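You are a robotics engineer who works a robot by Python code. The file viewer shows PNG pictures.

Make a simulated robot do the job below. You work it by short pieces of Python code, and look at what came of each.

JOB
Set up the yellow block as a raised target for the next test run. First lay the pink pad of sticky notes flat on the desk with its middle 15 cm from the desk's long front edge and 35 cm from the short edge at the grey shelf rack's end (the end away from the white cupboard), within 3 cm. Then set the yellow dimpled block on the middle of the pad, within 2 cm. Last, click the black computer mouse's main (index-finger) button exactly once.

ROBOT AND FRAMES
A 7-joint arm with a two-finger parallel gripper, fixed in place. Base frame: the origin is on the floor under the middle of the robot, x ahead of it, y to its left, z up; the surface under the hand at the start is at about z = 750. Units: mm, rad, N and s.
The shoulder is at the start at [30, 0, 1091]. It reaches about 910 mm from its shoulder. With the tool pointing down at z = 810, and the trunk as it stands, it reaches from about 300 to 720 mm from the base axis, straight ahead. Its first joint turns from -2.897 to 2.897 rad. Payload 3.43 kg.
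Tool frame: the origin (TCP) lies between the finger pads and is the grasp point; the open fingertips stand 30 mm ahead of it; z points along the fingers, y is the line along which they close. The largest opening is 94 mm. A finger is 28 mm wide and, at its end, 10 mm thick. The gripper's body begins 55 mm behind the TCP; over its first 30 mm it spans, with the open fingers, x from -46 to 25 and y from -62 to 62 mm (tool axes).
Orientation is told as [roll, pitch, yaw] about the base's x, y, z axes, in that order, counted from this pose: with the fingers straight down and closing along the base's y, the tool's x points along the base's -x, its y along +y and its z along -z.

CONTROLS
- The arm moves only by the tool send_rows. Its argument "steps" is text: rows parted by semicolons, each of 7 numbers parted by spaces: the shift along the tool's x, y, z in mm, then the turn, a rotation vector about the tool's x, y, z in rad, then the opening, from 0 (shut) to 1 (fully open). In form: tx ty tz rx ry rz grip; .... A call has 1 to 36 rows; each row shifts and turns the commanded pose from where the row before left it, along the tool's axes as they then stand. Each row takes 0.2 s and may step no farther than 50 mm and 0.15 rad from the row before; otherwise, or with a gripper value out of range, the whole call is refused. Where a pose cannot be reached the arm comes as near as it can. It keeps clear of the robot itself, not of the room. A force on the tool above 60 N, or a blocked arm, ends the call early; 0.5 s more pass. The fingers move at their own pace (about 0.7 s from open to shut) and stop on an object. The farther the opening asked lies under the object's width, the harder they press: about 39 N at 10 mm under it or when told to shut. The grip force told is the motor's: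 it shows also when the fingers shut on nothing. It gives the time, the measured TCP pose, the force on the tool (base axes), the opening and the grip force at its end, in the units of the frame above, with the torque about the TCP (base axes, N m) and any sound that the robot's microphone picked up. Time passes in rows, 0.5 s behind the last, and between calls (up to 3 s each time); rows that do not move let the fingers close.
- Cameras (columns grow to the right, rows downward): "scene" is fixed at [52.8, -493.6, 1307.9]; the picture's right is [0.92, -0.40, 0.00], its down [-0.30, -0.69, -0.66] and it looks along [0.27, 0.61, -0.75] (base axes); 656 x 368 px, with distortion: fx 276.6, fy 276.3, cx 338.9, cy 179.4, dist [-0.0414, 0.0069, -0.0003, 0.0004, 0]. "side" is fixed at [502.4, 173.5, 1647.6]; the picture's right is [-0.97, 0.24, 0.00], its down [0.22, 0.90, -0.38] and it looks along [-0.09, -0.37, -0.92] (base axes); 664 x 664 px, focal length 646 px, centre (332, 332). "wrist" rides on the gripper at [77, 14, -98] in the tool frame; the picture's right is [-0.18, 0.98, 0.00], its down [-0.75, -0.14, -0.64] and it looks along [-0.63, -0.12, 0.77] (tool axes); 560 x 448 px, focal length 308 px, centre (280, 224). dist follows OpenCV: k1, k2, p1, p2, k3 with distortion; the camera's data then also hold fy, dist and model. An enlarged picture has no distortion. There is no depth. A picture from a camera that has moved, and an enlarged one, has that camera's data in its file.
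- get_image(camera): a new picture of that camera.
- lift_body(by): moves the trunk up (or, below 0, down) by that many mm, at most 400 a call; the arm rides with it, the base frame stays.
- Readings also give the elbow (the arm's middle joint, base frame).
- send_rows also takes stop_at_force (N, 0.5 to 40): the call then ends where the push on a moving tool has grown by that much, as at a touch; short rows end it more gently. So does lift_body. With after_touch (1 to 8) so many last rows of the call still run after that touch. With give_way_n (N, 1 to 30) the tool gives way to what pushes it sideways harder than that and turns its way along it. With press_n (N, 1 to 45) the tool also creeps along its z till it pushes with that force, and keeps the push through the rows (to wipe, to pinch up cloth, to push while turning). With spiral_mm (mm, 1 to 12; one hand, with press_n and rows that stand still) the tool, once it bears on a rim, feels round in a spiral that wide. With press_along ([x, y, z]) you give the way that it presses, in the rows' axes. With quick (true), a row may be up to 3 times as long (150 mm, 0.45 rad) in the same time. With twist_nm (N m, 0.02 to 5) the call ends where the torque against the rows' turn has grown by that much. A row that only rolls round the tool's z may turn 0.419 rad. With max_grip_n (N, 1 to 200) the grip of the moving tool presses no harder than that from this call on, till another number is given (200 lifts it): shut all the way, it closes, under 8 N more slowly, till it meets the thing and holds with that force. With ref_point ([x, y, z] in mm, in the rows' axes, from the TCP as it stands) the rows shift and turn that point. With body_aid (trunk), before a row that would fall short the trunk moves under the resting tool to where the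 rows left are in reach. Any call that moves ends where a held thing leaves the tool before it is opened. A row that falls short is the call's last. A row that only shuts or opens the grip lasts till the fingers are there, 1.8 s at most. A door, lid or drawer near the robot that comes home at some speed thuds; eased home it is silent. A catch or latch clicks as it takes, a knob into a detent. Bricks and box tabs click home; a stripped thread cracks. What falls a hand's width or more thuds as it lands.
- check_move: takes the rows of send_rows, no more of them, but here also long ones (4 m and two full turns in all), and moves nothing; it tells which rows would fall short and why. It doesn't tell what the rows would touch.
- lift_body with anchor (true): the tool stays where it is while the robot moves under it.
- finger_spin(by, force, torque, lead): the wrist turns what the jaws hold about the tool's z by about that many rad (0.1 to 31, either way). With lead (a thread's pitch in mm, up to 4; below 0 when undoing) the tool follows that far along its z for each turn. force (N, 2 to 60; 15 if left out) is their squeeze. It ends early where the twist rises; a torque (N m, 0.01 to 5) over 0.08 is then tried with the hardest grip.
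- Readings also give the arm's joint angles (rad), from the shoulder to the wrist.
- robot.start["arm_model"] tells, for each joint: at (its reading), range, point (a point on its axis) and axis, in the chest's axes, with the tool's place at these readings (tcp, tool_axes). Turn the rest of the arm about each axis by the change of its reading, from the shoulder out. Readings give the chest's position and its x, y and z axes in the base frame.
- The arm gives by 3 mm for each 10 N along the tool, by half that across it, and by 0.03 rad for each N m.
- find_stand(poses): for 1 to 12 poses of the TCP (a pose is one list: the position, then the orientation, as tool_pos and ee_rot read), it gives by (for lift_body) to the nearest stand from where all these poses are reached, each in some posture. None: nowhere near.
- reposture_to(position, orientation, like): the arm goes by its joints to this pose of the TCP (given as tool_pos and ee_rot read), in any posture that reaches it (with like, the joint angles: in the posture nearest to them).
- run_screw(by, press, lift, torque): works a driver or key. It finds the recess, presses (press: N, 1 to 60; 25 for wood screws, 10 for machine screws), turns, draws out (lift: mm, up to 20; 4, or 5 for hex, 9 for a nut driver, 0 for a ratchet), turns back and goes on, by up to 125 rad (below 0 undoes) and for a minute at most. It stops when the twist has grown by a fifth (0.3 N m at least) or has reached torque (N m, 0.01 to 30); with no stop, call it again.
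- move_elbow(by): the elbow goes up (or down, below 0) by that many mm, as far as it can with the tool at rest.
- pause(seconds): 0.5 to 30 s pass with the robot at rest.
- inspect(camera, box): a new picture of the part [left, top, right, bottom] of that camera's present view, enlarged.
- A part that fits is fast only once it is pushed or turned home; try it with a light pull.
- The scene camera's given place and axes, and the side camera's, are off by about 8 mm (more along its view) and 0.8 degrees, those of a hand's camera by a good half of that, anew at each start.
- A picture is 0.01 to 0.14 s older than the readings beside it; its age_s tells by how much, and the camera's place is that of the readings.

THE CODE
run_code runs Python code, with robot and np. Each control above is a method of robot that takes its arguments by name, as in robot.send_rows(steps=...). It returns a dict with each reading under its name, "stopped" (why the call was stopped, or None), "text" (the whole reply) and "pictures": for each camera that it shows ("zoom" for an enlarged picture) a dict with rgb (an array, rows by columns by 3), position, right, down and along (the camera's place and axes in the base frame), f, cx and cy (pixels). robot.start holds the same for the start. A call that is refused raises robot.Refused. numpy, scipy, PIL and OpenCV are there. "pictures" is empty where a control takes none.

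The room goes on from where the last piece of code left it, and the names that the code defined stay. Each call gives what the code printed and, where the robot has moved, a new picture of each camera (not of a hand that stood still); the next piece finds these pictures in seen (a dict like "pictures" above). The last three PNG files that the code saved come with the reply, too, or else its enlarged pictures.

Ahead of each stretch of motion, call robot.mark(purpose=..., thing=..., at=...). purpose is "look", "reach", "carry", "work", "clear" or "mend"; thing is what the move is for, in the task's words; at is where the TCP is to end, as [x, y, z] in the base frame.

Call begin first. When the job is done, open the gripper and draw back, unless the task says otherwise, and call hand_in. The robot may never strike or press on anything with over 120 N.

Request:
begin()

```text
The code runs in /workdir/runs/start0.
t: 0.0
tool_pos: [356.5, -295.8, 1061.1]
ee_rot: [0.001, 0.0, 0.0]
wrist_force: [0.5, 0.5, -0.7]
ft_torque: [0.0, -0.01, 0.0]
grip_width: 94.1
finger_force: 0.1
joint angles: [0.78, 0.295, 0.049, 1.881, -0.017, 0.965, -0.723]
elbow: [132.4, -98.5, 1431.6]
trunk travel left (down, up): [-100.0, 490.0]
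chest position: [-0.2, -0.6, 1091.9]
chest axes: [[1.0, 0.0, -0.0002], [0.0, 1.0, 0.0001], [0.0002, -0.0001, 1.0]]
at 0 s; pictures: scene, wrist, side
```

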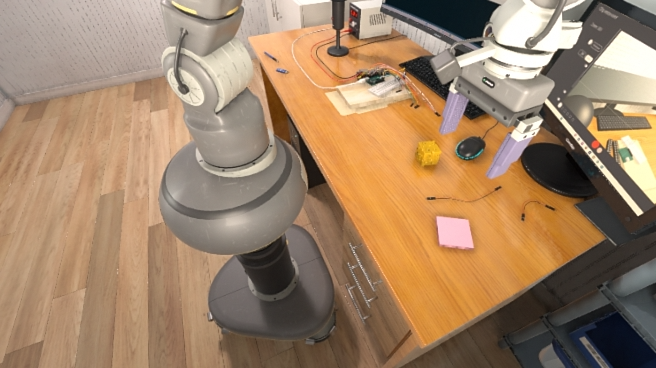

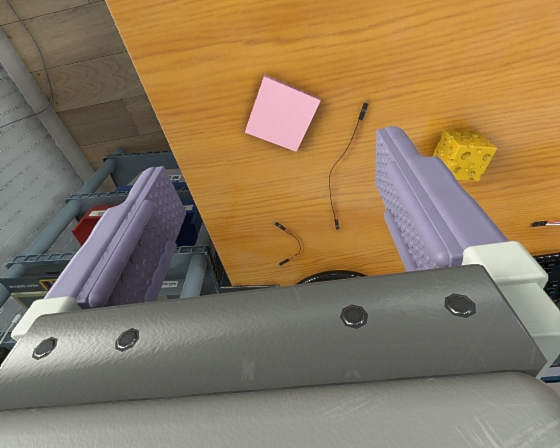

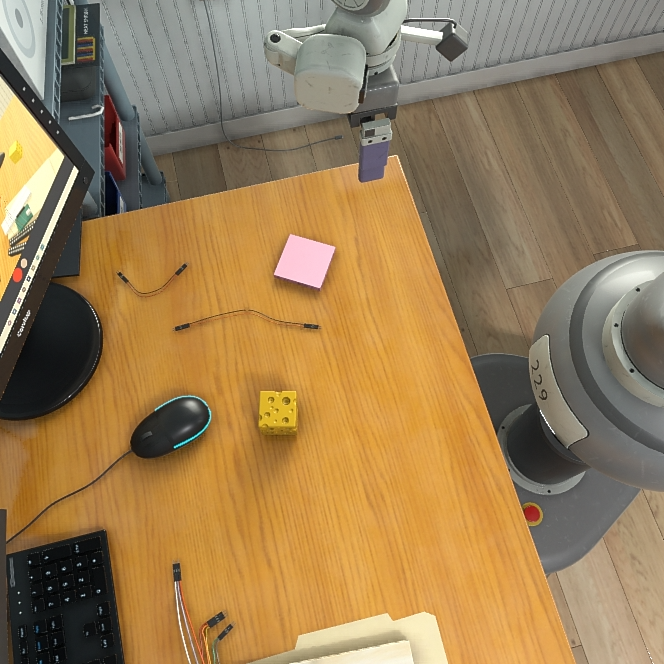

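```python
from PIL import Image
import cv2
S=robot.start
print(S.keys())
for k,p in S['pictures'].items():
    print(k,{a:b for a,b in p.items() if a!='rgb'})
print(S['arm_model'])
Z={}
def zoom(name,cam,box):
    r=robot.inspect(camera=cam,box=box)
    p=r['pictures']['zoom']; Z[name]=p
    Image.fromarray(p['rgb']).save(name+'.png')
    print(name,p['rgb'].shape,{a:b for a,b in p.items() if a!='rgb'})
    return p
zoom('s_pad','side',[250,205,360,315])
zoom('s_blk','side',[225,360,335,470])
zoom('s_mouse','side',[115,370,225,480])
```

```text
dict_keys(['stopped', 'text', 't', 'tool_pos', 'ee_rot', 'wrist_force', 'ft_torque', 'grip_width', 'finger_force', 'joint angles', 'elbow', 'trunk travel left (down, up)', 'chest position', 'chest axes', 'pictures', 'arm_model'])
scene {'position': array([  52.8, -493.6, 1307.9]), 'right': array([ 0.9155, -0.4024,  0.    ]), 'down': array([-0.3013, -0.6854, -0.6629]), 'along': array([ 0.2668,  0.6069, -0.7487]), 'f': 276.6, 'cx': 338.9, 'cy': 179.4, 'fy': 276.3, 'dist': array([-0.0414,  0.0069, -0.0003,  0.0004,  0.    ]), 'model': 'radial', 'age_s': 0.063}
wrist {'position': array([ 276.8, -283.2, 1159.5]), 'right': array([0.1855, 0.9826, 0.0013]), 'down': array([ 0.7532, -0.1431,  0.642 ]), 'along': array([ 0.6311, -0.1181, -0.7667]), 'f': 308.2, 'cx': 280.0, 'cy': 224.0, 'age_s': 0.017}
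side {'position': array([ 502.4,  173.5, 1647.6]), 'right': array([-0.9716,  0.2367,  0.    ]), 'down': array([ 0.2189,  0.8983, -0.3811]), 'along': array([-0.0902, -0.3702, -0.9245]), 'f': 645.7, 'cx': 332.0, 'cy': 332.0, 'age_s': 0.086}
{'at': [0.77929, 0.29514, 0.04852, 1.88199, -0.0171, 0.96482, -0.72309], 'range': [[-2.86234, 2.86234], [-1.46608, 2.05949], [-2.56563, 2.56563], [0.03491, 2.56563], [-2.86234, 2.86234], [-2.00713, 2.00713], [-3.00197, 3.00197]], 'point': [[29.9, 0.1, -165.4], [29.8, 0.1, 0.2], [52.4, -22.2, 104.7], [131.9, -98.2, 337.6], [213.8, -171.3, 307.2], [354.6, -295.6, 177.2], [354.6, -295.6, 107.2]], 'axis': [[0.0002, -0.0001, -1.0], [0.7028, 0.7114, 0.0], [0.2068, -0.2044, 0.9568], [0.6689, 0.7432, 0.0142], [0.6164, -0.544, -0.5694], [0.6617, 0.7498, 0.0001], [0.0003, -0.0001, -1.0]], 'slides': [False, False, False, False, False, False, False], 'tcp': [354.6, -295.6, -27.8], 'tool_axes': [[-1.0, 0.0, -0.0003], [0.0, 1.0, -0.0001], [0.0003, -0.0001, -1.0]]}
s_pad (664, 664, 3) {'position': array([ 502.4,  173.5, 1647.6]), 'right': array([-0.9716,  0.2367,  0.    ]), 'down': array([ 0.2189,  0.8983, -0.3811]), 'along': array([-0.0902, -0.3702, -0.9245]), 'f': 3897.5, 'cx': 495.0, 'cy': 766.6, 'age_s': 0.086}
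s_blk (664, 664, 3) {'position': array([ 502.4,  173.5, 1647.6]), 'right': array([-0.9716,  0.2367,  0.    ]), 'down': array([ 0.2189,  0.8983, -0.3811]), 'along': array([-0.0902, -0.3702, -0.9245]), 'f': 3897.5, 'cx': 645.9, 'cy': -169.0, 'age_s': 0.086}
s_mouse (664, 664, 3) {'position': array([ 502.4,  173.5, 1647.6]), 'right': array([-0.9716,  0.2367,  0.    ]), 'down': array([ 0.2189,  0.8983, -0.3811]), 'along': array([-0.0902, -0.3702, -0.9245]), 'f': 3897.5, 'cx': 1309.9, 'cy': -229.4, 'age_s': 0.086}
at 0 s; pictures: s_pad.png, s_blk.png, s_mouse.png
```

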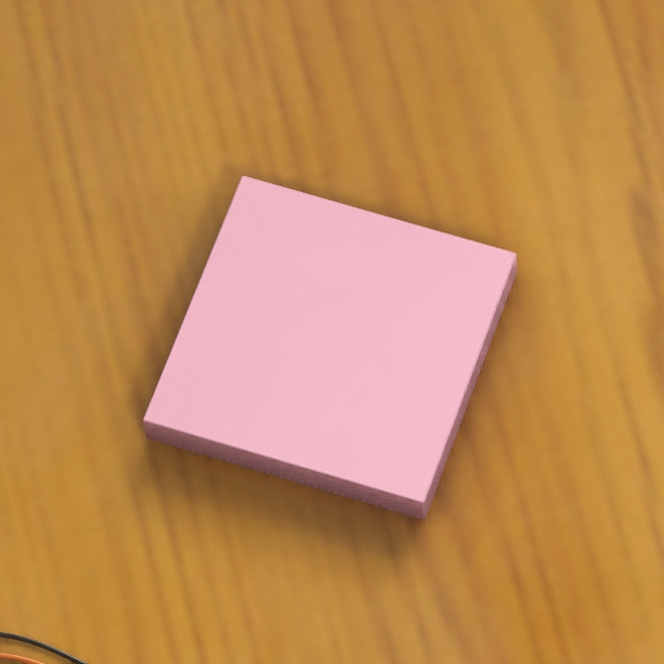

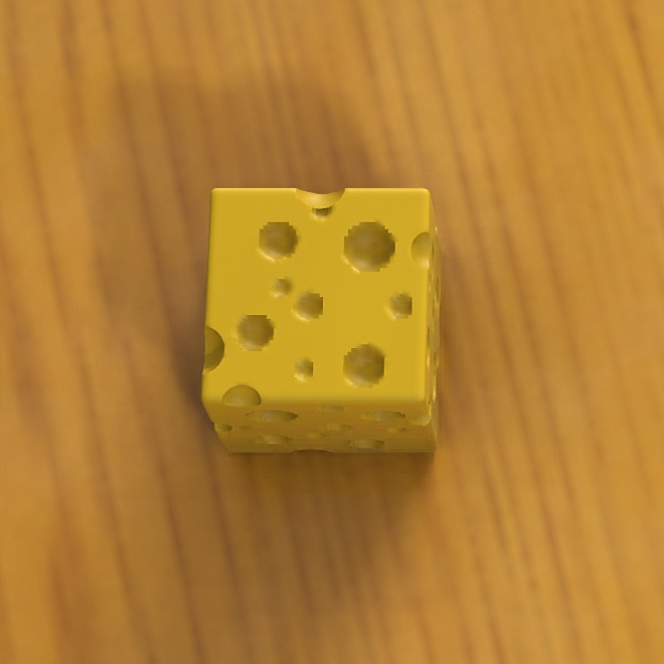

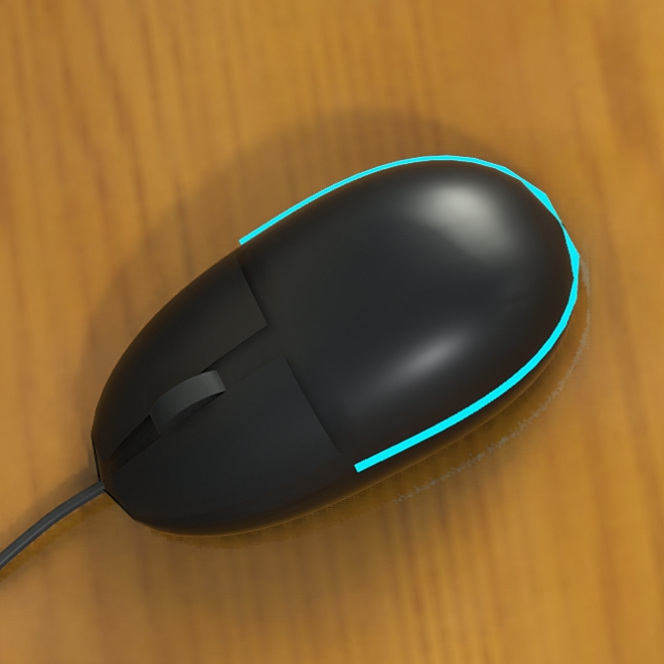

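```python
zoom('c_pad','scene',[400,200,510,262])
zoom('c_blk','scene',[395,120,505,182])
zoom('c_cor','scene',[370,306,480,368])
```

```text
c_pad (373, 656, 3) {'position': array([  52.8, -493.6, 1307.9]), 'right': array([ 0.9155, -0.4024,  0.    ]), 'down': array([-0.3013, -0.6854, -0.6629]), 'along': array([ 0.2668,  0.6069, -0.7487]), 'f': 1605.1, 'cx': -355.2, 'cy': -118.1, 'age_s': 0.063}
c_blk (373, 656, 3) {'position': array([  52.8, -493.6, 1307.9]), 'right': array([ 0.9155, -0.4024,  0.    ]), 'down': array([-0.3013, -0.6854, -0.6629]), 'along': array([ 0.2668,  0.6069, -0.7487]), 'f': 1612.7, 'cx': -327.9, 'cy': 354.7, 'age_s': 0.063}
c_cor (373, 656, 3) {'position': array([  52.8, -493.6, 1307.9]), 'right': array([ 0.9155, -0.4024,  0.    ]), 'down': array([-0.3013, -0.6854, -0.6629]), 'along': array([ 0.2668,  0.6069, -0.7487]), 'f': 1555.0, 'cx': -168.1, 'cy': -719.1, 'age_s': 0.063}
at 0 s; pictures: c_pad.png, c_blk.png, c_cor.png
```

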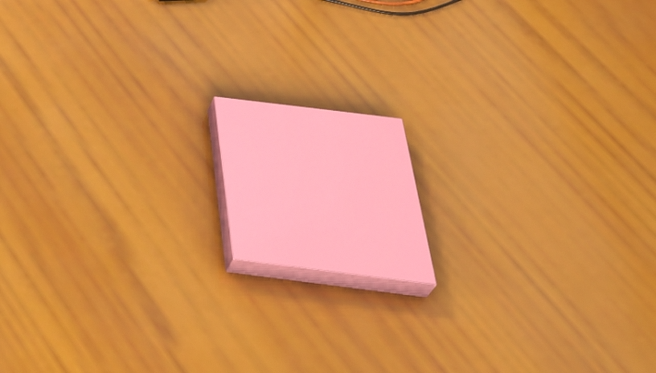

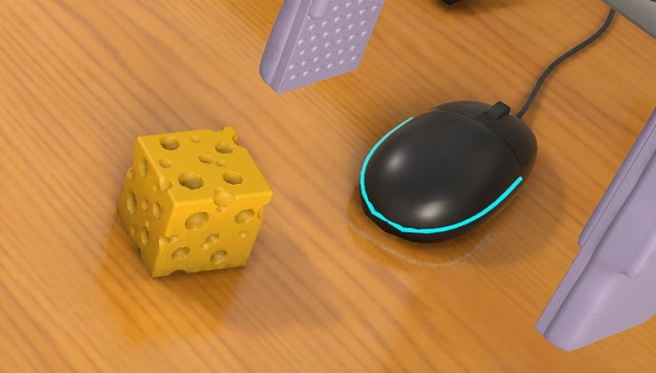

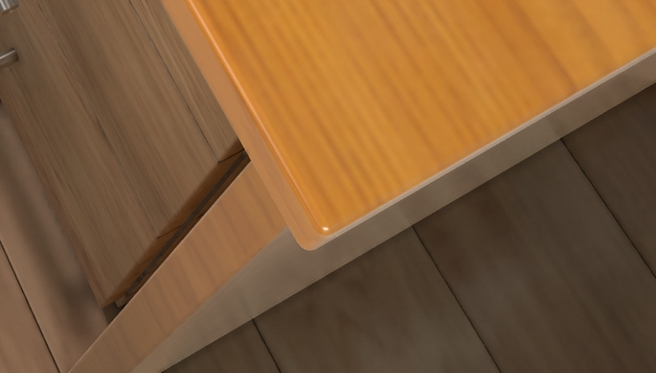

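```python
zoom('w_pad','wrist',[225,65,345,161])
zoom('w_blk','wrist',[415,115,515,195])
zoom('s_cor','side',[335,120,445,230])
```

```text
w_pad (448, 560, 3) {'position': array([ 276.8, -283.2, 1159.5]), 'right': array([0.1855, 0.9826, 0.0013]), 'down': array([ 0.7532, -0.1431,  0.642 ]), 'along': array([ 0.6311, -0.1181, -0.7667]), 'f': 1438.3, 'cx': 256.7, 'cy': 742.0, 'age_s': 0.017}
w_blk (448, 560, 3) {'position': array([ 276.8, -283.2, 1159.5]), 'right': array([0.1855, 0.9826, 0.0013]), 'down': array([ 0.7532, -0.1431,  0.642 ]), 'along': array([ 0.6311, -0.1181, -0.7667]), 'f': 1725.9, 'cx': -756.0, 'cy': 610.4, 'age_s': 0.017}
s_cor (664, 664, 3) {'position': array([ 502.4,  173.5, 1647.6]), 'right': array([-0.9716,  0.2367,  0.    ]), 'down': array([ 0.2189,  0.8983, -0.3811]), 'along': array([-0.0902, -0.3702, -0.9245]), 'f': 3897.5, 'cx': -18.1, 'cy': 1279.7, 'age_s': 0.086}
at 0 s; pictures: w_pad.png, w_blk.png, s_cor.png
```

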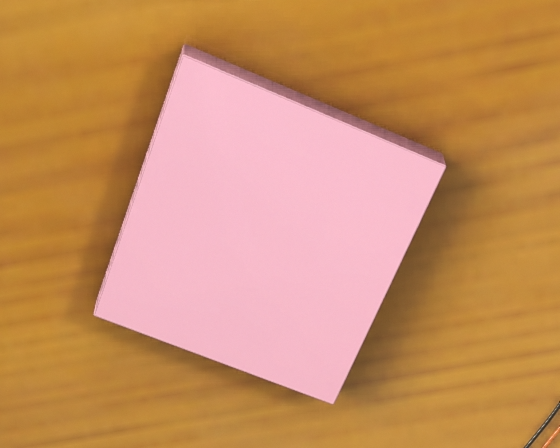

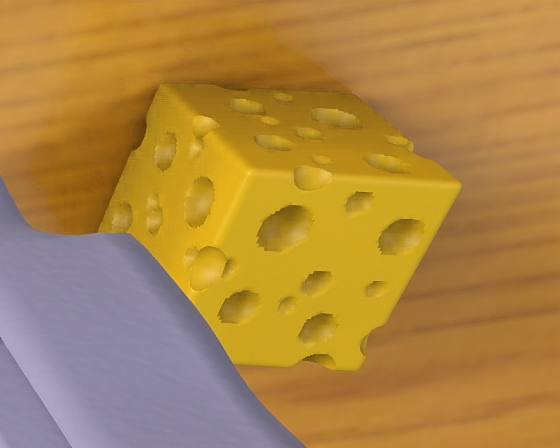

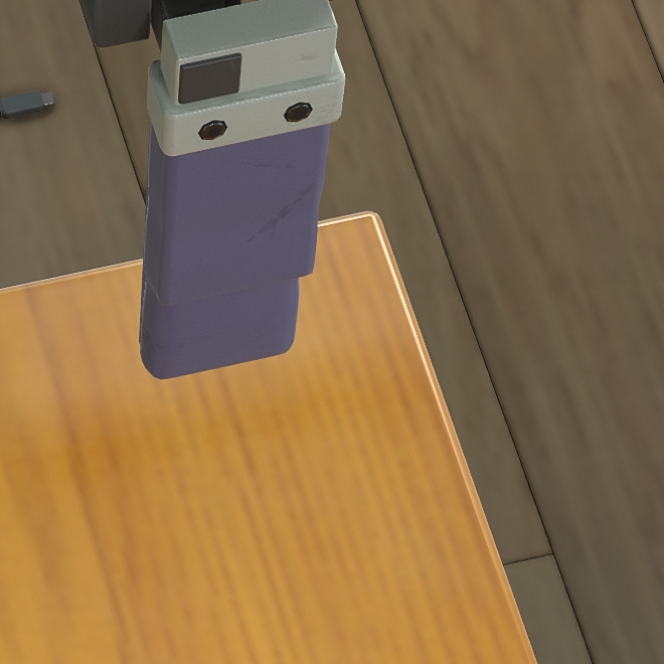

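```python
np.set_printoptions(precision=2,suppress=True,linewidth=150)
def ray(p,u,v):
    if 'dist' in p:
        K=np.array([[p['f'],0,p['cx']],[0,p['fy'],p['cy']],[0,0,1]])
        x,y=cv2.undistortPoints(np.array([[[u,v]]],float),K,np.array(p['dist']))[0,0]
    else:
        x=(u-p['cx'])/p['f']; y=(v-p['cy'])/p['f']
    d=p['along']+x*p['right']+y*p['down']
    return np.array(p['position'],float),d/np.linalg.norm(d)
def onz(p,u,v,z):
    o,d=ray(p,u,v); return o+d*(z-o[2])/d[2]
def tri(*obs):
    A=np.zeros((3,3));b=np.zeros(3);R=[]
    for p,u,v in obs:
        o,d=ray(p,u,v);M=np.eye(3)-np.outer(d,d);A+=M;b+=M@o;R.append((o,M))
    X=np.linalg.solve(A,b)
    return X,np.array([np.linalg.norm(M@(X-o)) for o,M in R])
def proj(p,X):
    d=np.array(X,float)-p['position']; z=d@p['along']
    return np.array([p['cx']+p['f']*(d@p['right'])/z,p['cy']+p['f']*(d@p['down'])/z])
pad={'A':[('s_pad',244,176),('c_pad',436,285),('w_pad',94,314)],
'B':[('s_pad',517,254),('c_pad',232,259),('w_pad',183,53)],
'C':[('s_pad',424,503),('c_pad',215,97),('w_pad',446,166)],
'D':[('s_pad',144,420),('c_pad',402,119),('w_pad',333,404)],
'b1':[('s_blk',430,188),('c_blk',175,201),('w_blk',250,170)],
'b2':[('s_blk',427,401),('c_blk',137,137),('w_blk',461,183)],
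'b3':[('s_blk',202,401),('c_blk',231,126),('w_blk',359,371)],
'b4':[('s_blk',212,188),('c_blk',274,193)],
'cor':[('s_cor',378,211),('c_cor',322,238)],
'mL':[('s_mouse',356,468),('c_blk',412,118)],
'mR':[('s_mouse',240,242),('c_blk',521,178)],
'mW':[('s_mouse',190,387),('c_blk',502,104)],
}
for k,o in pad.items():
    X,r=tri(*[(Z[n],u,v) for n,u,v in o])
    print(k,X,r,[onz(Z[n],u,v,760 if k in 'ABCD' else 750 if k=='cor' else X[2])[:2] for n,u,v in o])
P=S['pictures']
print('side front edge',[onz(P['side'],u,v,750) for u,v in [(398,155),(470,358),(545,574),(578,663)]])
print('side short edge',[onz(P['side'],u,v,750) for u,v in [(82,221),(165,204),(358,163)]])
print('scene front',[onz(P['scene'],u,v,750) for u,v in [(422,346),(345,208),(248,38)]])
print('scene short',[onz(P['scene'],u,v,750) for u,v in [(424,346),(520,292),(606,239)]])
print('wrist short',[onz(P['wrist'],u,v,750) for u,v in [(106,0),(178,165),(232,286)]])
```

```text
A [ 437.15 -357.06  764.04] [3.44 4.68 3.35] [array([ 440.14, -360.61]), array([ 437.4 , -352.06]), array([ 437.78, -361.05])]
B [ 373.73 -317.47  764.51] [3.09 3.84 2.67] [array([ 376.04, -320.87]), array([ 374.43, -312.67]), array([ 373.78, -320.35])]
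C [ 414.24 -254.32  762.35] [2.34 3.75 2.28] [array([ 416.18, -256.38]), array([ 413.68, -250.18]), array([ 414.91, -256.45])]
D [ 477.65 -293.98  762.16] [2.92 5.02 3.22] [array([ 480.31, -296.31]), array([ 476.16, -289.21]), array([ 478.81, -297.28])]
b1 [486.58 -91.33 800.04] [1.75 4.33 2.62] [array([487.98, -92.44]), array([483.23, -88.56]), array([488.29, -93.31])]
b2 [498.52 -44.03 798.36] [1.15 4.05 2.95] [array([499.27, -44.93]), array([494.45, -42.65]), array([501.5, -44.9])]
b3 [546.48 -55.47 798.1 ] [1.9  5.26 3.39] [array([547.87, -56.84]), array([540.89, -53.92]), array([550.08, -56.38])]
b4 [ 533.45 -102.42  798.04] [3.43 3.43] [array([ 536.06, -104.79]), array([ 530.12, -100.92])]
cor [ 230.63 -467.38  758.03] [2.41 2.41] [array([ 229.87, -475.02]), array([ 231.21, -465.52])]
mL [664.81 -60.76 766.62] [4.3 4.3] [array([668.15, -63.8 ]), array([660.26, -59.12])]
mR [ 683.06 -119.28  767.15] [4.55 4.55] [array([ 686.54, -122.7 ]), array([ 678.05, -117.53])]
mW [695.48 -83.43 782.99] [4.19 4.19] [array([698.71, -86.51]), array([690.81, -81.92])]
side front edge [array([ 229.28, -474.77,  750.  ]), array([226.35, -97.2 , 750.  ]), array([226.  , 210.97, 750.  ]), array([223.35, 318.15, 750.  ])]
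side short edge [array([ 761.91, -470.47,  750.  ]), array([ 626.84, -470.92,  750.  ]), array([ 299.3, -474.9,  750. ])]
scene front [array([ 227.37, -463.25,  750.  ]), array([ 227.4 , -133.86,  750.  ]), array([ 215.24, 1019.72,  750.  ])]
scene short [array([ 230.62, -464.73,  750.  ]), array([ 463.22, -465.62,  750.  ]), array([ 746.36, -461.98,  750.  ])]
wrist short [array([ 269.81, -471.96,  750.  ]), array([ 472.58, -474.55,  750.  ]), array([ 760.77, -475.78,  750.  ])]
at 0 s; pictures: none, as the robot has not moved
```

```python
from scipy.spatial.transform import Rotation as Rot, Slerp
from scipy.interpolate import PchipInterpolator
R0=np.diag([-1.,1,-1])
def RR(rpy): return Rot.from_euler('xyz',rpy).as_matrix()@R0
last=S
def pose(): return np.array(last['tool_pos'],float),RR(last['ee_rot'])
def rows_from(p,R,poses):
    out=[]
    for q,Q,g in poses:
        t=R.T@(q-p); r=Rot.from_matrix(R.T@Q).as_rotvec()
        out.append(' '.join(['%.2f'%v for v in t]+['%.4f'%v for v in r]+['%.3f'%g]))
        p,R=q,Q
    return out
def ease(n):
    t=np.arange(1,n+1)/n
    return (1-np.cos(np.pi*t))/2
def bez(pts,s):
    pts=[np.array(a,float) for a in pts]
    while len(pts)>1: pts=[(1-s)*a+s*b for a,b in zip(pts[:-1],pts[1:])]
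    return pts[0]
def path(ctrl,Rend,n,g0,g1=None,rspan=(0,1),gspan=(0,1),start=None):
    p,R=start or pose()
    if g1 is None: g1=g0
    pts=[p]+list(ctrl)
    u=np.linspace(0,1,400); C=np.array([bez(pts,a) for a in u])
    L=np.r_[0,np.cumsum(np.linalg.norm(np.diff(C,axis=0),axis=1))]; L/=L[-1]
    sl=Slerp([0,1],Rot.from_matrix([R,Rend]))
    out=[]
    for s in ease(n):
        q=bez(pts,np.interp(s,L,u))
        a=np.clip((s-rspan[0])/(rspan[1]-rspan[0]),0,1); b=np.clip((s-gspan[0])/(gspan[1]-gspan[0]),0,1)
        out.append((q,sl(a).as_matrix(),g0+(g1-g0)*b))
    return out
def steps(poses):
    p,R=pose(); return '; '.join(rows_from(p,R,poses))
def send(st,**k):
    global last
    last=robot.send_rows(steps=st,**k); print(last['text']); return last
# pad thickness
for n,(u,v),(u2,v2) in [('s_pad',(424,503),(425,519)),('c_pad',(232,259),(227,272)),('c_pad',(436,285),(428,296))]:
    X=onz(Z[n],u,v,762)
    hs=np.arange(0,20,.1); e=[np.linalg.norm(proj(Z[n],X-[0,0,h])-[u2,v2]) for h in hs]; print(n,hs[np.argmin(e)],min(e))
yaw=np.radians(-32.3)
print(robot.find_stand(poses=[[426,-307,781,0,0,yaw],[377,-120,781,0,0,0],[516,-73,790,0,0,-.25],[377,-120,880,0,0,0],[692,-70,805,0,0,0]])['text'])
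ps=path([[420,-307,980],[426,-307,850]],RR([0,0,yaw]),10,1)
print(robot.check_move(steps=steps(ps))['text'])
```

```text
s_pad 9.200000000000001 0.35050730563542415
c_pad 9.5 2.029659478035562
c_pad 8.6 0.4782922659943216
by: -100.0
every row is in reach
at 0 s; pictures: scene, wrist, side
```

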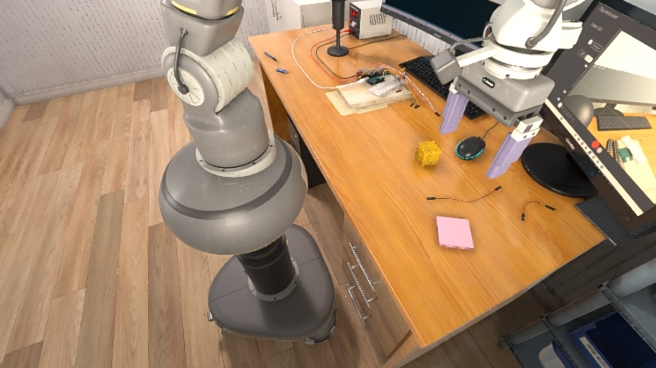

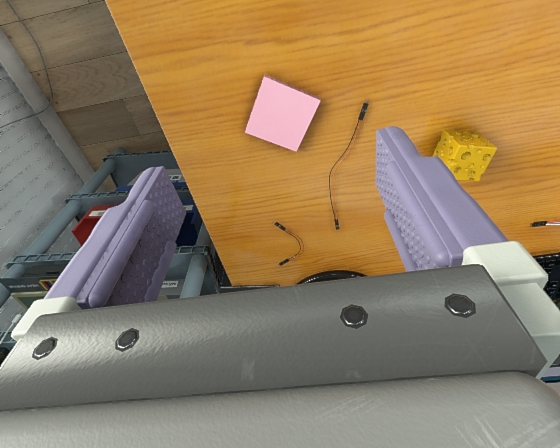

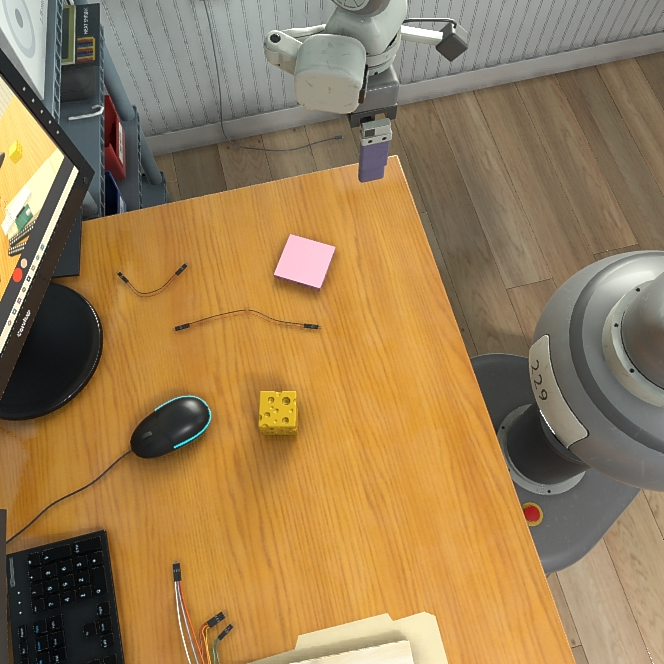

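```python
L=[[426,-307,781,0,0,yaw],[377,-120,781,0,0,0],[516,-73,790,0,0,-.25],[377,-120,880,0,0,0],[692,-70,805,0,0,0],[692,-70,805,0,0,-.3],[692,-70,860,0,0,-.3],[685,-70,805,0,-.2,-.3]]
for q in L:
    print(q,robot.find_stand(poses=[q])['text'])
print(robot.check_move(steps=steps([(np.array(q[:3],float),RR(q[3:]),1) for q in L]))['text'])
```

```text
[426, -307, 781, 0, 0, np.float64(-0.5637413483941683)] by: 0.0
[377, -120, 781, 0, 0, 0] by: 0.0
[516, -73, 790, 0, 0, -0.25] by: 0.0
[377, -120, 880, 0, 0, 0] by: 0.0
[692, -70, 805, 0, 0, 0] by: -100.0
[692, -70, 805, 0, 0, -0.3] by: -100.0
[692, -70, 860, 0, 0, -0.3] by: 0.0
[685, -70, 805, 0, -0.2, -0.3] by: 0.0
every row is in reach
at 0 s; pictures: scene, wrist, side
```

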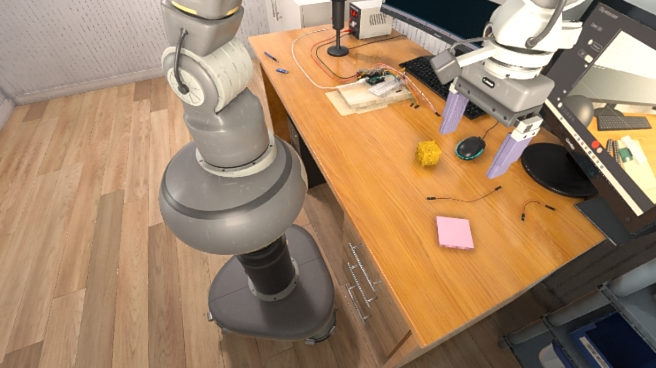

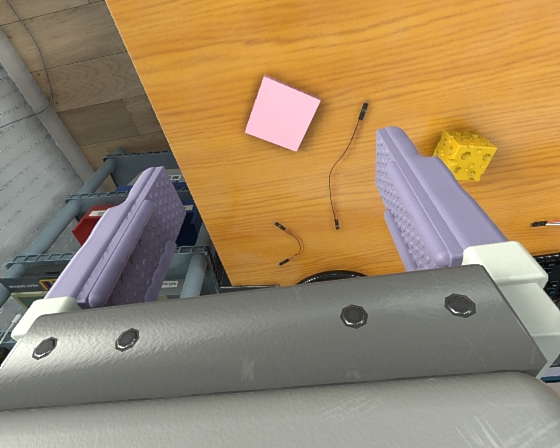

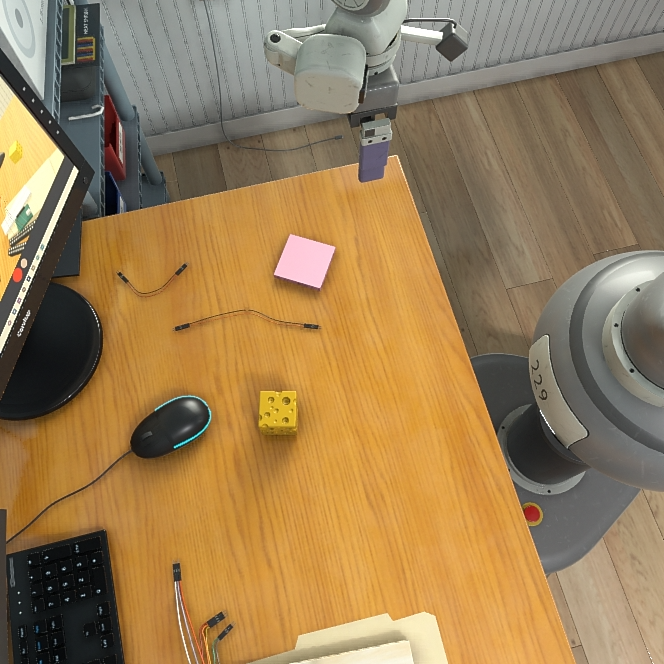

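```python
robot.mark(purpose='reach',thing='pink pad of sticky notes',at=[426,-307,783])
ps=path([[426,-307,960],[426,-307,825]],RR([0,0,yaw]),10,1,rspan=(0,.9))
r=send(steps(ps))
W1=r['pictures']
zoom('w1','wrist',[140,60,420,284])
```

```text
t: 2.5
tool_pos: [425.0, -305.2, 826.1]
ee_rot: [0.0, 0.001, -0.568]
wrist_force: [0.4, 0.9, -0.4]
ft_torque: [0.01, -0.02, -0.01]
grip_width: 94.1
finger_force: 0.1
joint angles: [0.613, 0.852, -0.061, 1.765, 0.093, 0.529, -0.166]
elbow: [272.1, -176.8, 1302.2]
joints allow a turn about the tool's z of: [4.014, -3.665]
trunk travel left (down, up): [-100.0, 490.0]
chest position: [-0.1, -0.6, 1091.9]
chest axes: [[1.0, 0.0, -0.0003], [0.0, 1.0, 0.0001], [0.0003, -0.0001, 1.0]]
w1 (448, 560, 3) {'position': array([ 368.3, -252.4,  923. ]), 'right': array([0.68, 0.73, 0.  ]), 'down': array([ 0.56, -0.53,  0.64]), 'along': array([ 0.47, -0.44, -0.77]), 'f': 616.4, 'cx': 280.0, 'cy': 328.0, 'age_s': 0.032}
at 3 s; pictures: scene, wrist, side, w1.png
```

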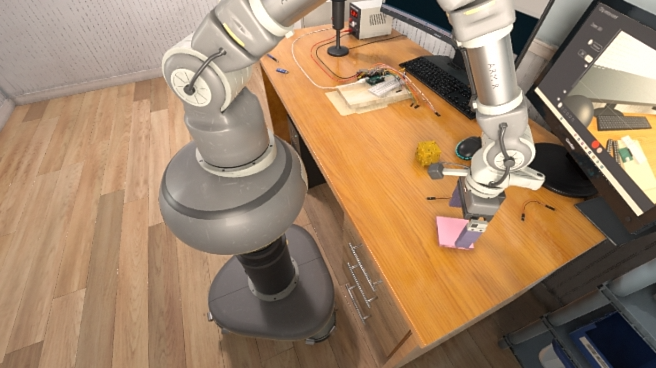

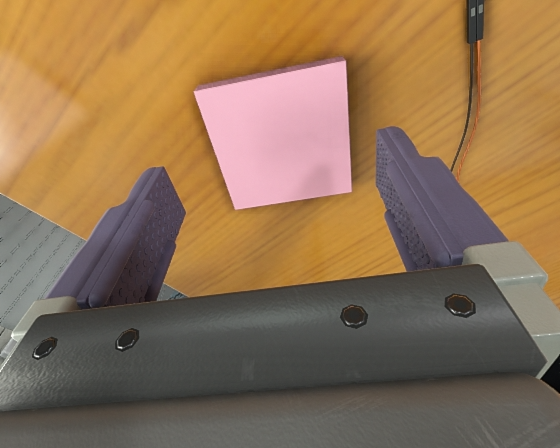

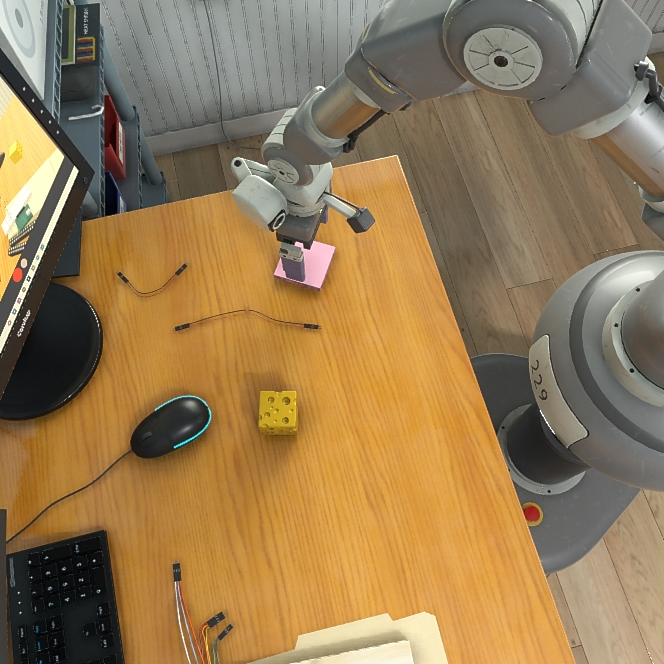

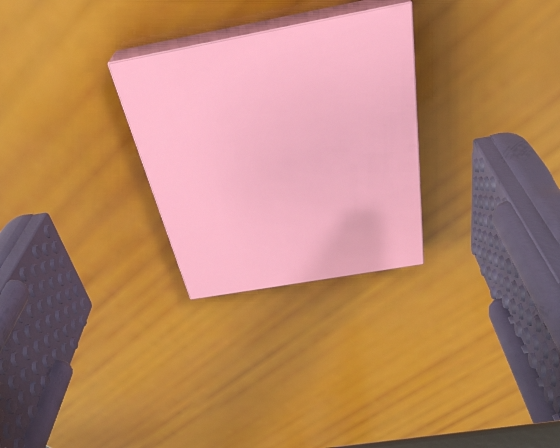

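```python
w1={'B':(108,63),'C':(412,1),'D':(423,264),'A':(191,299)}
for z in (757,759,761,763):
    C={k:onz(Z['w1'],*w1[k],z) for k in w1}
    c=np.mean(list(C.values()),0)
    print(z,c,[round(np.linalg.norm(C[a]-C[b]),1) for a,b in ['AB','BC','CD','DA']],[round(np.degrees(np.arctan2(*(C[a]-C[b])[1::-1])),1) for a,b in ['AB','DC','CB','DA']])
for k in w1:
    print(k,tri((Z['w1'],*w1[k]),(Z['w_pad'],*pad[k][2][1:])),tri((Z['w1'],*w1[k]),*[(Z[n],u,v) for n,u,v in pad[k]]))
# fingertips in the wrist picture: check the camera's mounting
p,R=pose()
for sy in (-47,47):
    for sx in (14,-14):
        print(sy,sx,proj(Z['w1'],p+R@[sx,sy,30]))
```

```text
757 [ 428.06 -306.41  757.  ] [np.float64(77.7), np.float64(77.8), np.float64(78.0), np.float64(77.5)] [np.float64(-32.5), np.float64(-32.7), np.float64(57.5), np.float64(57.3)]
759 [ 427.34 -305.76  759.  ] [np.float64(76.7), np.float64(76.9), np.float64(77.1), np.float64(76.6)] [np.float64(-32.5), np.float64(-32.7), np.float64(57.5), np.float64(57.3)]
761 [ 426.62 -305.11  761.  ] [np.float64(75.8), np.float64(75.9), np.float64(76.1), np.float64(75.6)] [np.float64(-32.5), np.float64(-32.7), np.float64(57.5), np.float64(57.3)]
763 [ 425.9  -304.46  763.  ] [np.float64(74.9), np.float64(75.0), np.float64(75.2), np.float64(74.7)] [np.float64(-32.5), np.float64(-32.7), np.float64(57.5), np.float64(57.3)]
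B (array([ 375.12, -320.7 ,  751.99]), array([0.69, 0.69])) (array([ 373.98, -317.07,  763.69]), array([1.36, 3.08, 3.61, 3.13]))
C (array([ 426.78, -253.33,  723.13]), array([1.07, 1.07])) (array([ 414.36, -253.85,  762.37]), array([1.26, 2.43, 3.44, 2.76]))
D (array([ 484.28, -296.83,  751.51]), array([1.3, 1.3])) (array([ 477.78, -293.82,  762.23]), array([0.55, 2.85, 4.96, 3.39]))
A (array([ 441.04, -362.39,  753.18]), array([0.48, 0.48])) (array([ 437.35, -356.9 ,  763.36]), array([0.86, 3.39, 4.57, 3.61]))
-47 14 [ 70.22 217.46]
-47 -14 [112.85 310.18]
47 14 [481.96 146.18]
47 -14 [479.3  253.97]
at 3 s; pictures: none, as the robot has not moved
```

```python
yaw=np.radians(-32.6)
robot.mark(purpose='reach',thing='pink pad of sticky notes',at=[426.6,-305.3,782.5])
r=send(steps(path([[426.6,-305.3,810],[426.6,-305.3,782.5]],RR([0,0,yaw]),7,1)),stop_at_force=5)
if not r['stopped']:
    r=send('0 0 0 0 0 0 0.68; 0 0 0 0 0 0 0.68',max_grip_n=18)
```

```text
t: 4.9
tool_pos: [426.6, -309.0, 782.7]
ee_rot: [0.0, 0.001, -0.568]
wrist_force: [-0.5, -0.1, 0.8]
ft_torque: [0.03, -0.03, 0.03]
grip_width: 94.1
finger_force: 0.0
joint angles: [0.621, 0.953, -0.052, 1.724, 0.098, 0.468, -0.173]
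elbow: [287.8, -188.0, 1270.1]
joints allow a turn about the tool's z of: [4.014, -3.665]
trunk travel left (down, up): [-100.0, 490.0]
chest position: [-0.1, -0.8, 1091.8]
chest axes: [[1.0, 0.0, -0.0003], [0.0, 1.0, 0.0002], [0.0003, -0.0002, 1.0]]
t: 6.6
tool_pos: [426.9, -309.3, 782.3]
ee_rot: [0.0, 0.003, -0.568]
wrist_force: [-1.0, 0.5, 0.8]
mean force: [-0.1, -0.16, 0.37]
ft_torque: [-0.02, 0.01, -0.02]
grip_width: 75.5
finger_force: 14.8
joint angles: [0.621, 0.955, -0.052, 1.723, 0.098, 0.469, -0.173]
elbow: [287.8, -188.0, 1270.1]
joints allow a turn about the tool's z of: [4.014, -3.665]
trunk travel left (down, up): [-100.0, 490.0]
chest position: [-0.2, -0.6, 1091.9]
chest axes: [[1.0, 0.0, -0.0002], [0.0, 1.0, 0.0001], [0.0002, -0.0001, 1.0]]
at 7 s; pictures: scene, wrist, side
```

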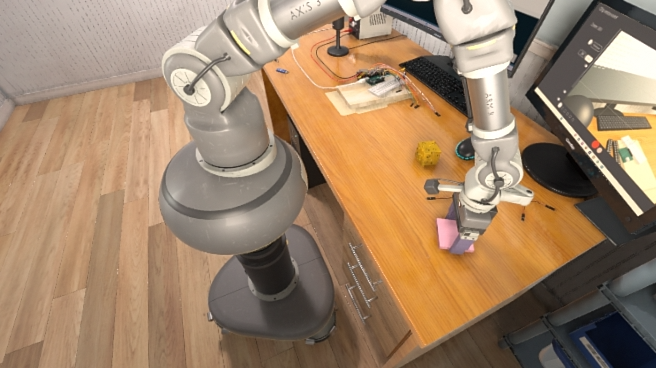

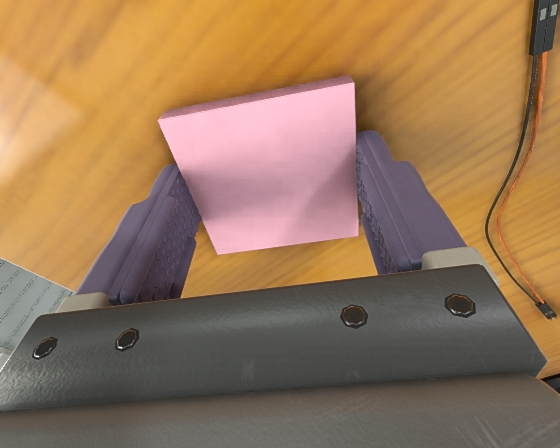

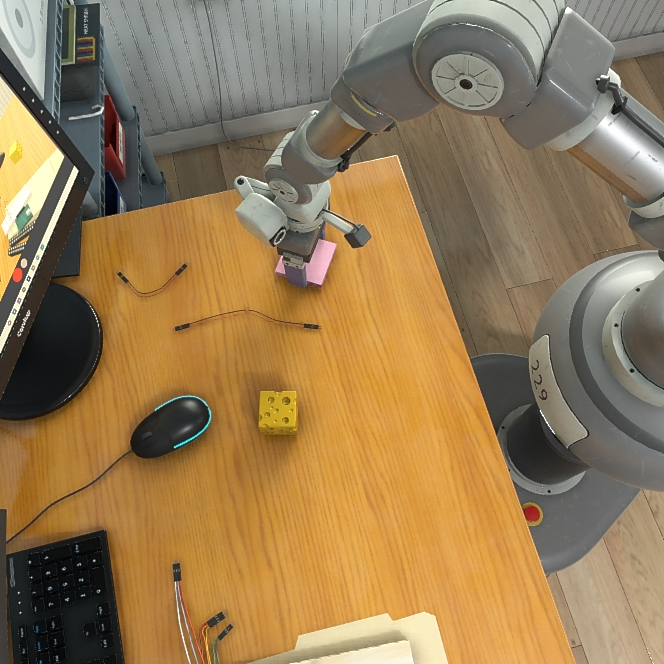

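```python
yb=np.radians(-14)
robot.mark(purpose='carry',thing='pink pad of sticky notes',at=[377.5,-121,782])
ps=path([[427,-309,850],[377.5,-121,870],[377.5,-121,792]],RR([0,0,yb]),12,.68,rspan=(.1,.9))
r=send(steps(ps))
```

```text
t: 9.4
tool_pos: [375.2, -119.4, 790.7]
ee_rot: [0.001, -0.001, -0.239]
wrist_force: [0.8, -0.6, 0.0]
ft_torque: [-0.01, -0.01, -0.03]
grip_width: 75.5
finger_force: 14.8
joint angles: [0.33, 0.778, -0.005, 2.227, 0.038, 0.134, -0.131]
elbow: [296.5, -92.5, 1326.2]
joints allow a turn about the tool's z of: [4.363, -4.189]
trunk travel left (down, up): [-100.0, 490.0]
chest position: [0.0, -0.6, 1091.8]
chest axes: [[1.0, 0.0, -0.0004], [0.0, 1.0, 0.0001], [0.0004, -0.0001, 1.0]]
at 9 s; pictures: scene, wrist, side
```

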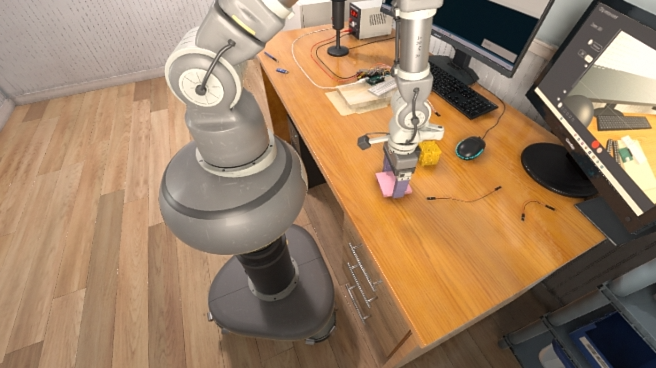

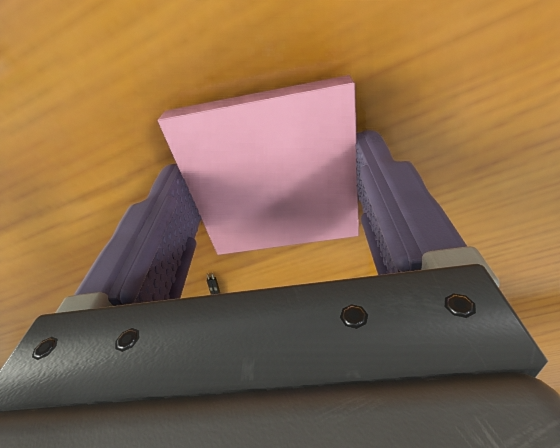

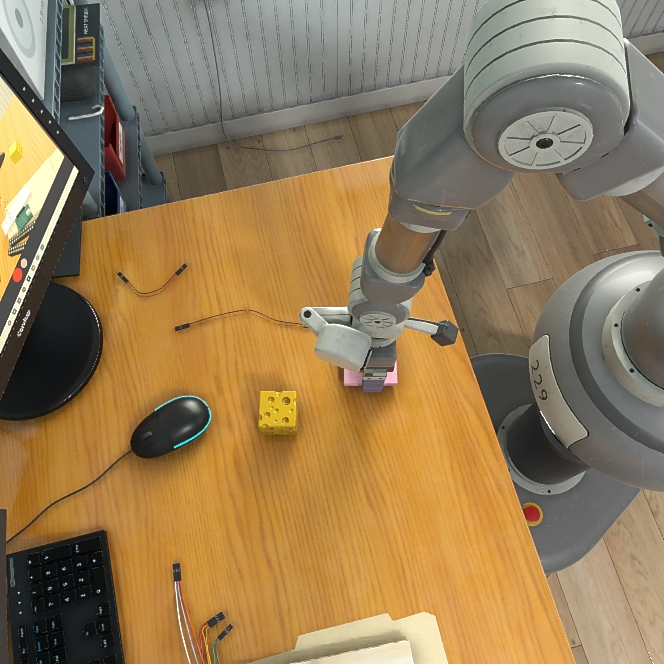

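```python
r=send('-0.7 0 3.5 0 0 0 0.68; -0.5 0 3 0 0 0 0.68; 0 0 1.8 0 0 0 0.68; 0 0 0.8 0 0 0 0.68',stop_at_force=3)
robot.mark(purpose='clear',thing='pink pad of sticky notes',at=[376,-120,782])
r=send('0 0 0 0 0 0 0.96')
robot.mark(purpose='reach',thing='yellow dimpled block',at=[517,-74,850])
p,R=pose()
ps=path([p+[0,0,70],p+[0,0,110],[500,-78,890],[517,-74,850]],RR([0,0,yb]),11,.96,.85,gspan=(.3,.9))
print(np.array([a[0] for a in ps]))
r=send(steps(ps))
W2=r['pictures']
zoom('w2','wrist',[150,40,400,240])
zoom('s_pad2','side',[315,320,425,430])
```

```text
t: 11.1
tool_pos: [376.5, -119.6, 783.0]
ee_rot: [0.002, -0.002, -0.241]
wrist_force: [-0.5, 0.1, 0.2]
ft_torque: [0.02, 0.06, 0.03]
grip_width: 75.5
finger_force: 15.1
joint angles: [0.326, 0.803, -0.005, 2.217, 0.04, 0.12, -0.129]
elbow: [303.3, -92.3, 1313.8]
joints allow a turn about the tool's z of: [4.363, -4.189]
trunk travel left (down, up): [-100.0, 490.0]
chest position: [-0.1, -0.6, 1091.9]
chest axes: [[1.0, 0.0, -0.0002], [0.0, 1.0, 0.0001], [0.0002, -0.0001, 1.0]]
stopped in row 4: the force on the tool changed by as much as was asked; the commanded pose now lies on the row's line, as far along as the tool got
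t: 11.6
tool_pos: [376.7, -119.7, 782.6]
ee_rot: [0.002, 0.0, -0.241]
wrist_force: [0.1, -0.4, -1.2]
mean force: [0.14, 0.0, 0.57]
ft_torque: [0.04, -0.01, -0.02]
grip_width: 90.3
finger_force: 0.1
joint angles: [0.326, 0.805, -0.005, 2.215, 0.04, 0.122, -0.129]
elbow: [303.6, -95.0, 1316.9]
joints allow a turn about the tool's z of: [4.363, -4.189]
trunk travel left (down, up): [-100.0, 490.0]
chest position: [-0.1, -0.6, 1091.8]
chest axes: [[1.0, 0.0, -0.0002], [0.0, 1.0, 0.0001], [0.0002, -0.0001, 1.0]]
[[ 376.7  -119.7   787.11]
 [ 376.84 -119.65  800.28]
 [ 378.26 -119.17  820.98]
 [ 385.59 -116.7   846.35]
 [ 405.77 -109.94  867.49]
 [ 434.33 -100.42  876.83]
 [ 463.15  -90.9   877.19]
 [ 487.95  -82.85  871.82]
 [ 505.79  -77.22  862.98]
 [ 514.87  -74.55  853.93]
 [ 517.    -74.    850.  ]]
t: 14.3
tool_pos: [519.1, -74.0, 851.7]
ee_rot: [-0.004, 0.0, -0.242]
wrist_force: [0.0, -1.0, -0.5]
ft_torque: [0.03, -0.04, 0.02]
grip_width: 80.1
finger_force: 0.1
joint angles: [0.11, 0.787, -0.049, 1.796, 0.058, 0.56, 0.049]
elbow: [310.2, -34.9, 1321.1]
joints allow a turn about the tool's z of: [3.665, -4.014]
trunk travel left (down, up): [-100.0, 490.0]
chest position: [-0.1, -0.5, 1091.9]
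chest axes: [[1.0, 0.0, -0.0002], [0.0, 1.0, 0.0], [0.0002, 0.0, 1.0]]
w2 (448, 560, 3) {'position': array([448. , -41.8, 946.8]), 'right': array([ 0.41,  0.91, -0.  ]), 'down': array([ 0.7 , -0.31,  0.64]), 'along': array([ 0.58, -0.27, -0.77]), 'f': 690.4, 'cx': 291.2, 'cy': 412.2, 'age_s': 0.048}
s_pad2 (664, 664, 3) {'position': array([ 502.4,  173.5, 1647.6]), 'right': array([-0.97,  0.24,  0.  ]), 'down': array([ 0.22,  0.9 , -0.38]), 'along': array([-0.09, -0.37, -0.92]), 'f': 3897.5, 'cx': 102.6, 'cy': 72.4, 'age_s': 0.116}
at 14 s; pictures: scene, wrist, side, w2.png, s_pad2.png
```

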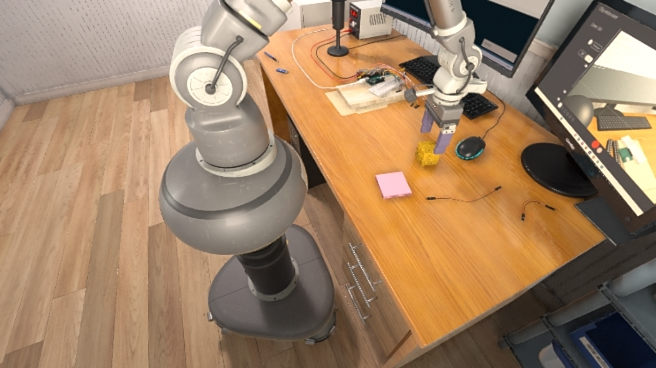

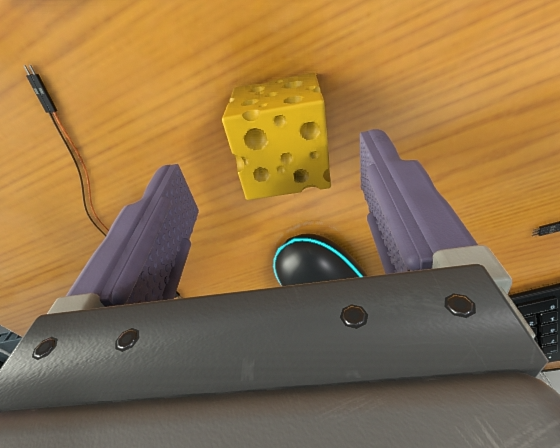

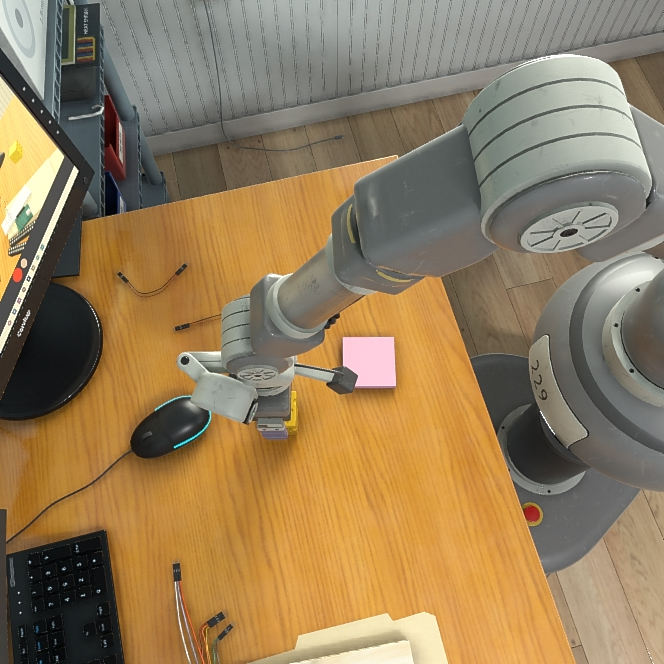

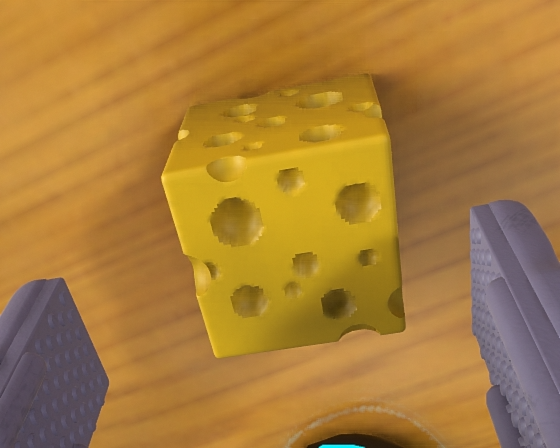

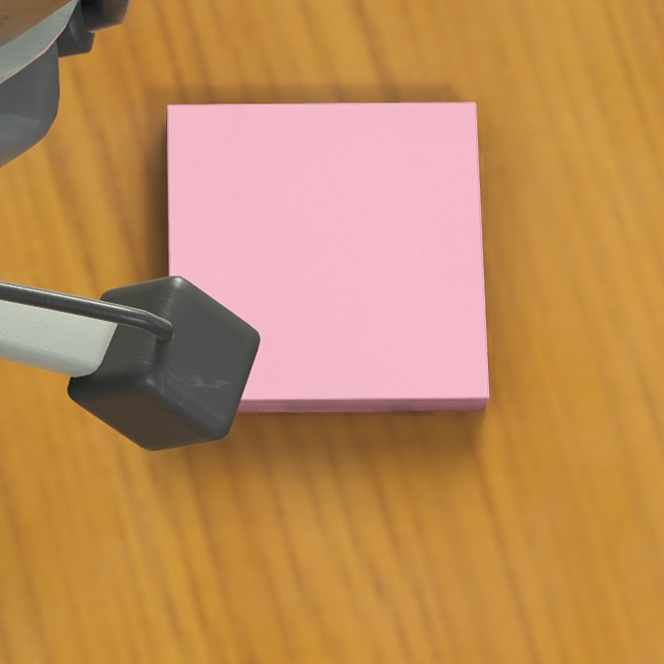

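```python
c=[onz(Z['s_pad2'],u,v,761) for u,v in [(167,105),(476,102),(489,398)]]
pc=(c[0]+c[2])/2; print(c,pc)
fe=[onz(P['side'],u,v,752) for u,v in [(398,155),(545,574)]]; se=[onz(P['side'],u,v,752) for u,v in [(398,155),(82,221)]]
def dline(p,l):
    d=(l[1]-l[0])[:2]; d/=np.linalg.norm(d); q=(p-l[0])[:2]; return abs(d[0]*q[1]-d[1]*q[0])
print('from front',dline(pc,fe),'from short',dline(pc,se))
w2={'b1':(162,177),'b2':(388,136),'b3':(406,331),'b4':(216,358)}
for z in (798,800,802):
    C={k:onz(Z['w2'],*w2[k],z) for k in w2}
    print(z,np.mean(list(C.values()),0),[round(np.linalg.norm(C[a]-C[b]),1) for a,b in [('b1','b2'),('b2','b3'),('b3','b4'),('b4','b1')]],[round(np.degrees(np.arctan2(*(C[a]-C[b])[1::-1])),1) for a,b in [('b4','b1'),('b3','b2'),('b2','b1'),('b3','b4')]])
zoom('c_pad2','scene',[340,155,450,217])
zoom('w2m','wrist',[260,210,380,306])
zoom('c_m','scene',[415,117,525,179])
```

```text
[array([ 402.6 , -169.38,  761.  ]), array([ 328.77, -152.21,  761.  ]), array([346.43, -78.38, 761.  ])] [ 374.52 -123.88  761.  ]
from front 146.29647446996293 from short 348.2660613167943
798 [518.7  -74.02 798.  ] [np.float64(49.5), np.float64(49.6), np.float64(50.0), np.float64(49.3)] [np.float64(-14.6), np.float64(-14.0), np.float64(75.8), np.float64(75.5)]
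800 [517.75 -73.59 800.  ] [np.float64(48.8), np.float64(48.9), np.float64(49.3), np.float64(48.6)] [np.float64(-14.6), np.float64(-14.0), np.float64(75.8), np.float64(75.5)]
802 [516.8  -73.15 802.  ] [np.float64(48.1), np.float64(48.3), np.float64(48.7), np.float64(47.9)] [np.float64(-14.6), np.float64(-14.0), np.float64(75.8), np.float64(75.5)]
c_pad2 (373, 656, 3) {'position': array([  52.8, -493.6, 1307.9]), 'right': array([ 0.92, -0.4 ,  0.  ]), 'down': array([-0.3 , -0.69, -0.66]), 'along': array([ 0.27,  0.61, -0.75]), 'f': 1637.3, 'cx': -6.4, 'cy': 146.9, 'age_s': 0.093}
w2m (448, 560, 3) {'position': array([448. , -41.8, 946.8]), 'right': array([ 0.41,  0.91, -0.  ]), 'down': array([ 0.7 , -0.31,  0.64]), 'along': array([ 0.58, -0.27, -0.77]), 'f': 1438.3, 'cx': 93.3, 'cy': 65.3, 'age_s': 0.048}
c_m (373, 656, 3) {'position': array([  52.8, -493.6, 1307.9]), 'right': array([ 0.92, -0.4 ,  0.  ]), 'down': array([-0.3 , -0.69, -0.66]), 'along': array([ 0.27,  0.61, -0.75]), 'f': 1601.3, 'cx': -441.9, 'cy': 371.8, 'age_s': 0.093}
at 14 s; pictures: c_pad2.png, w2m.png, c_m.png
```

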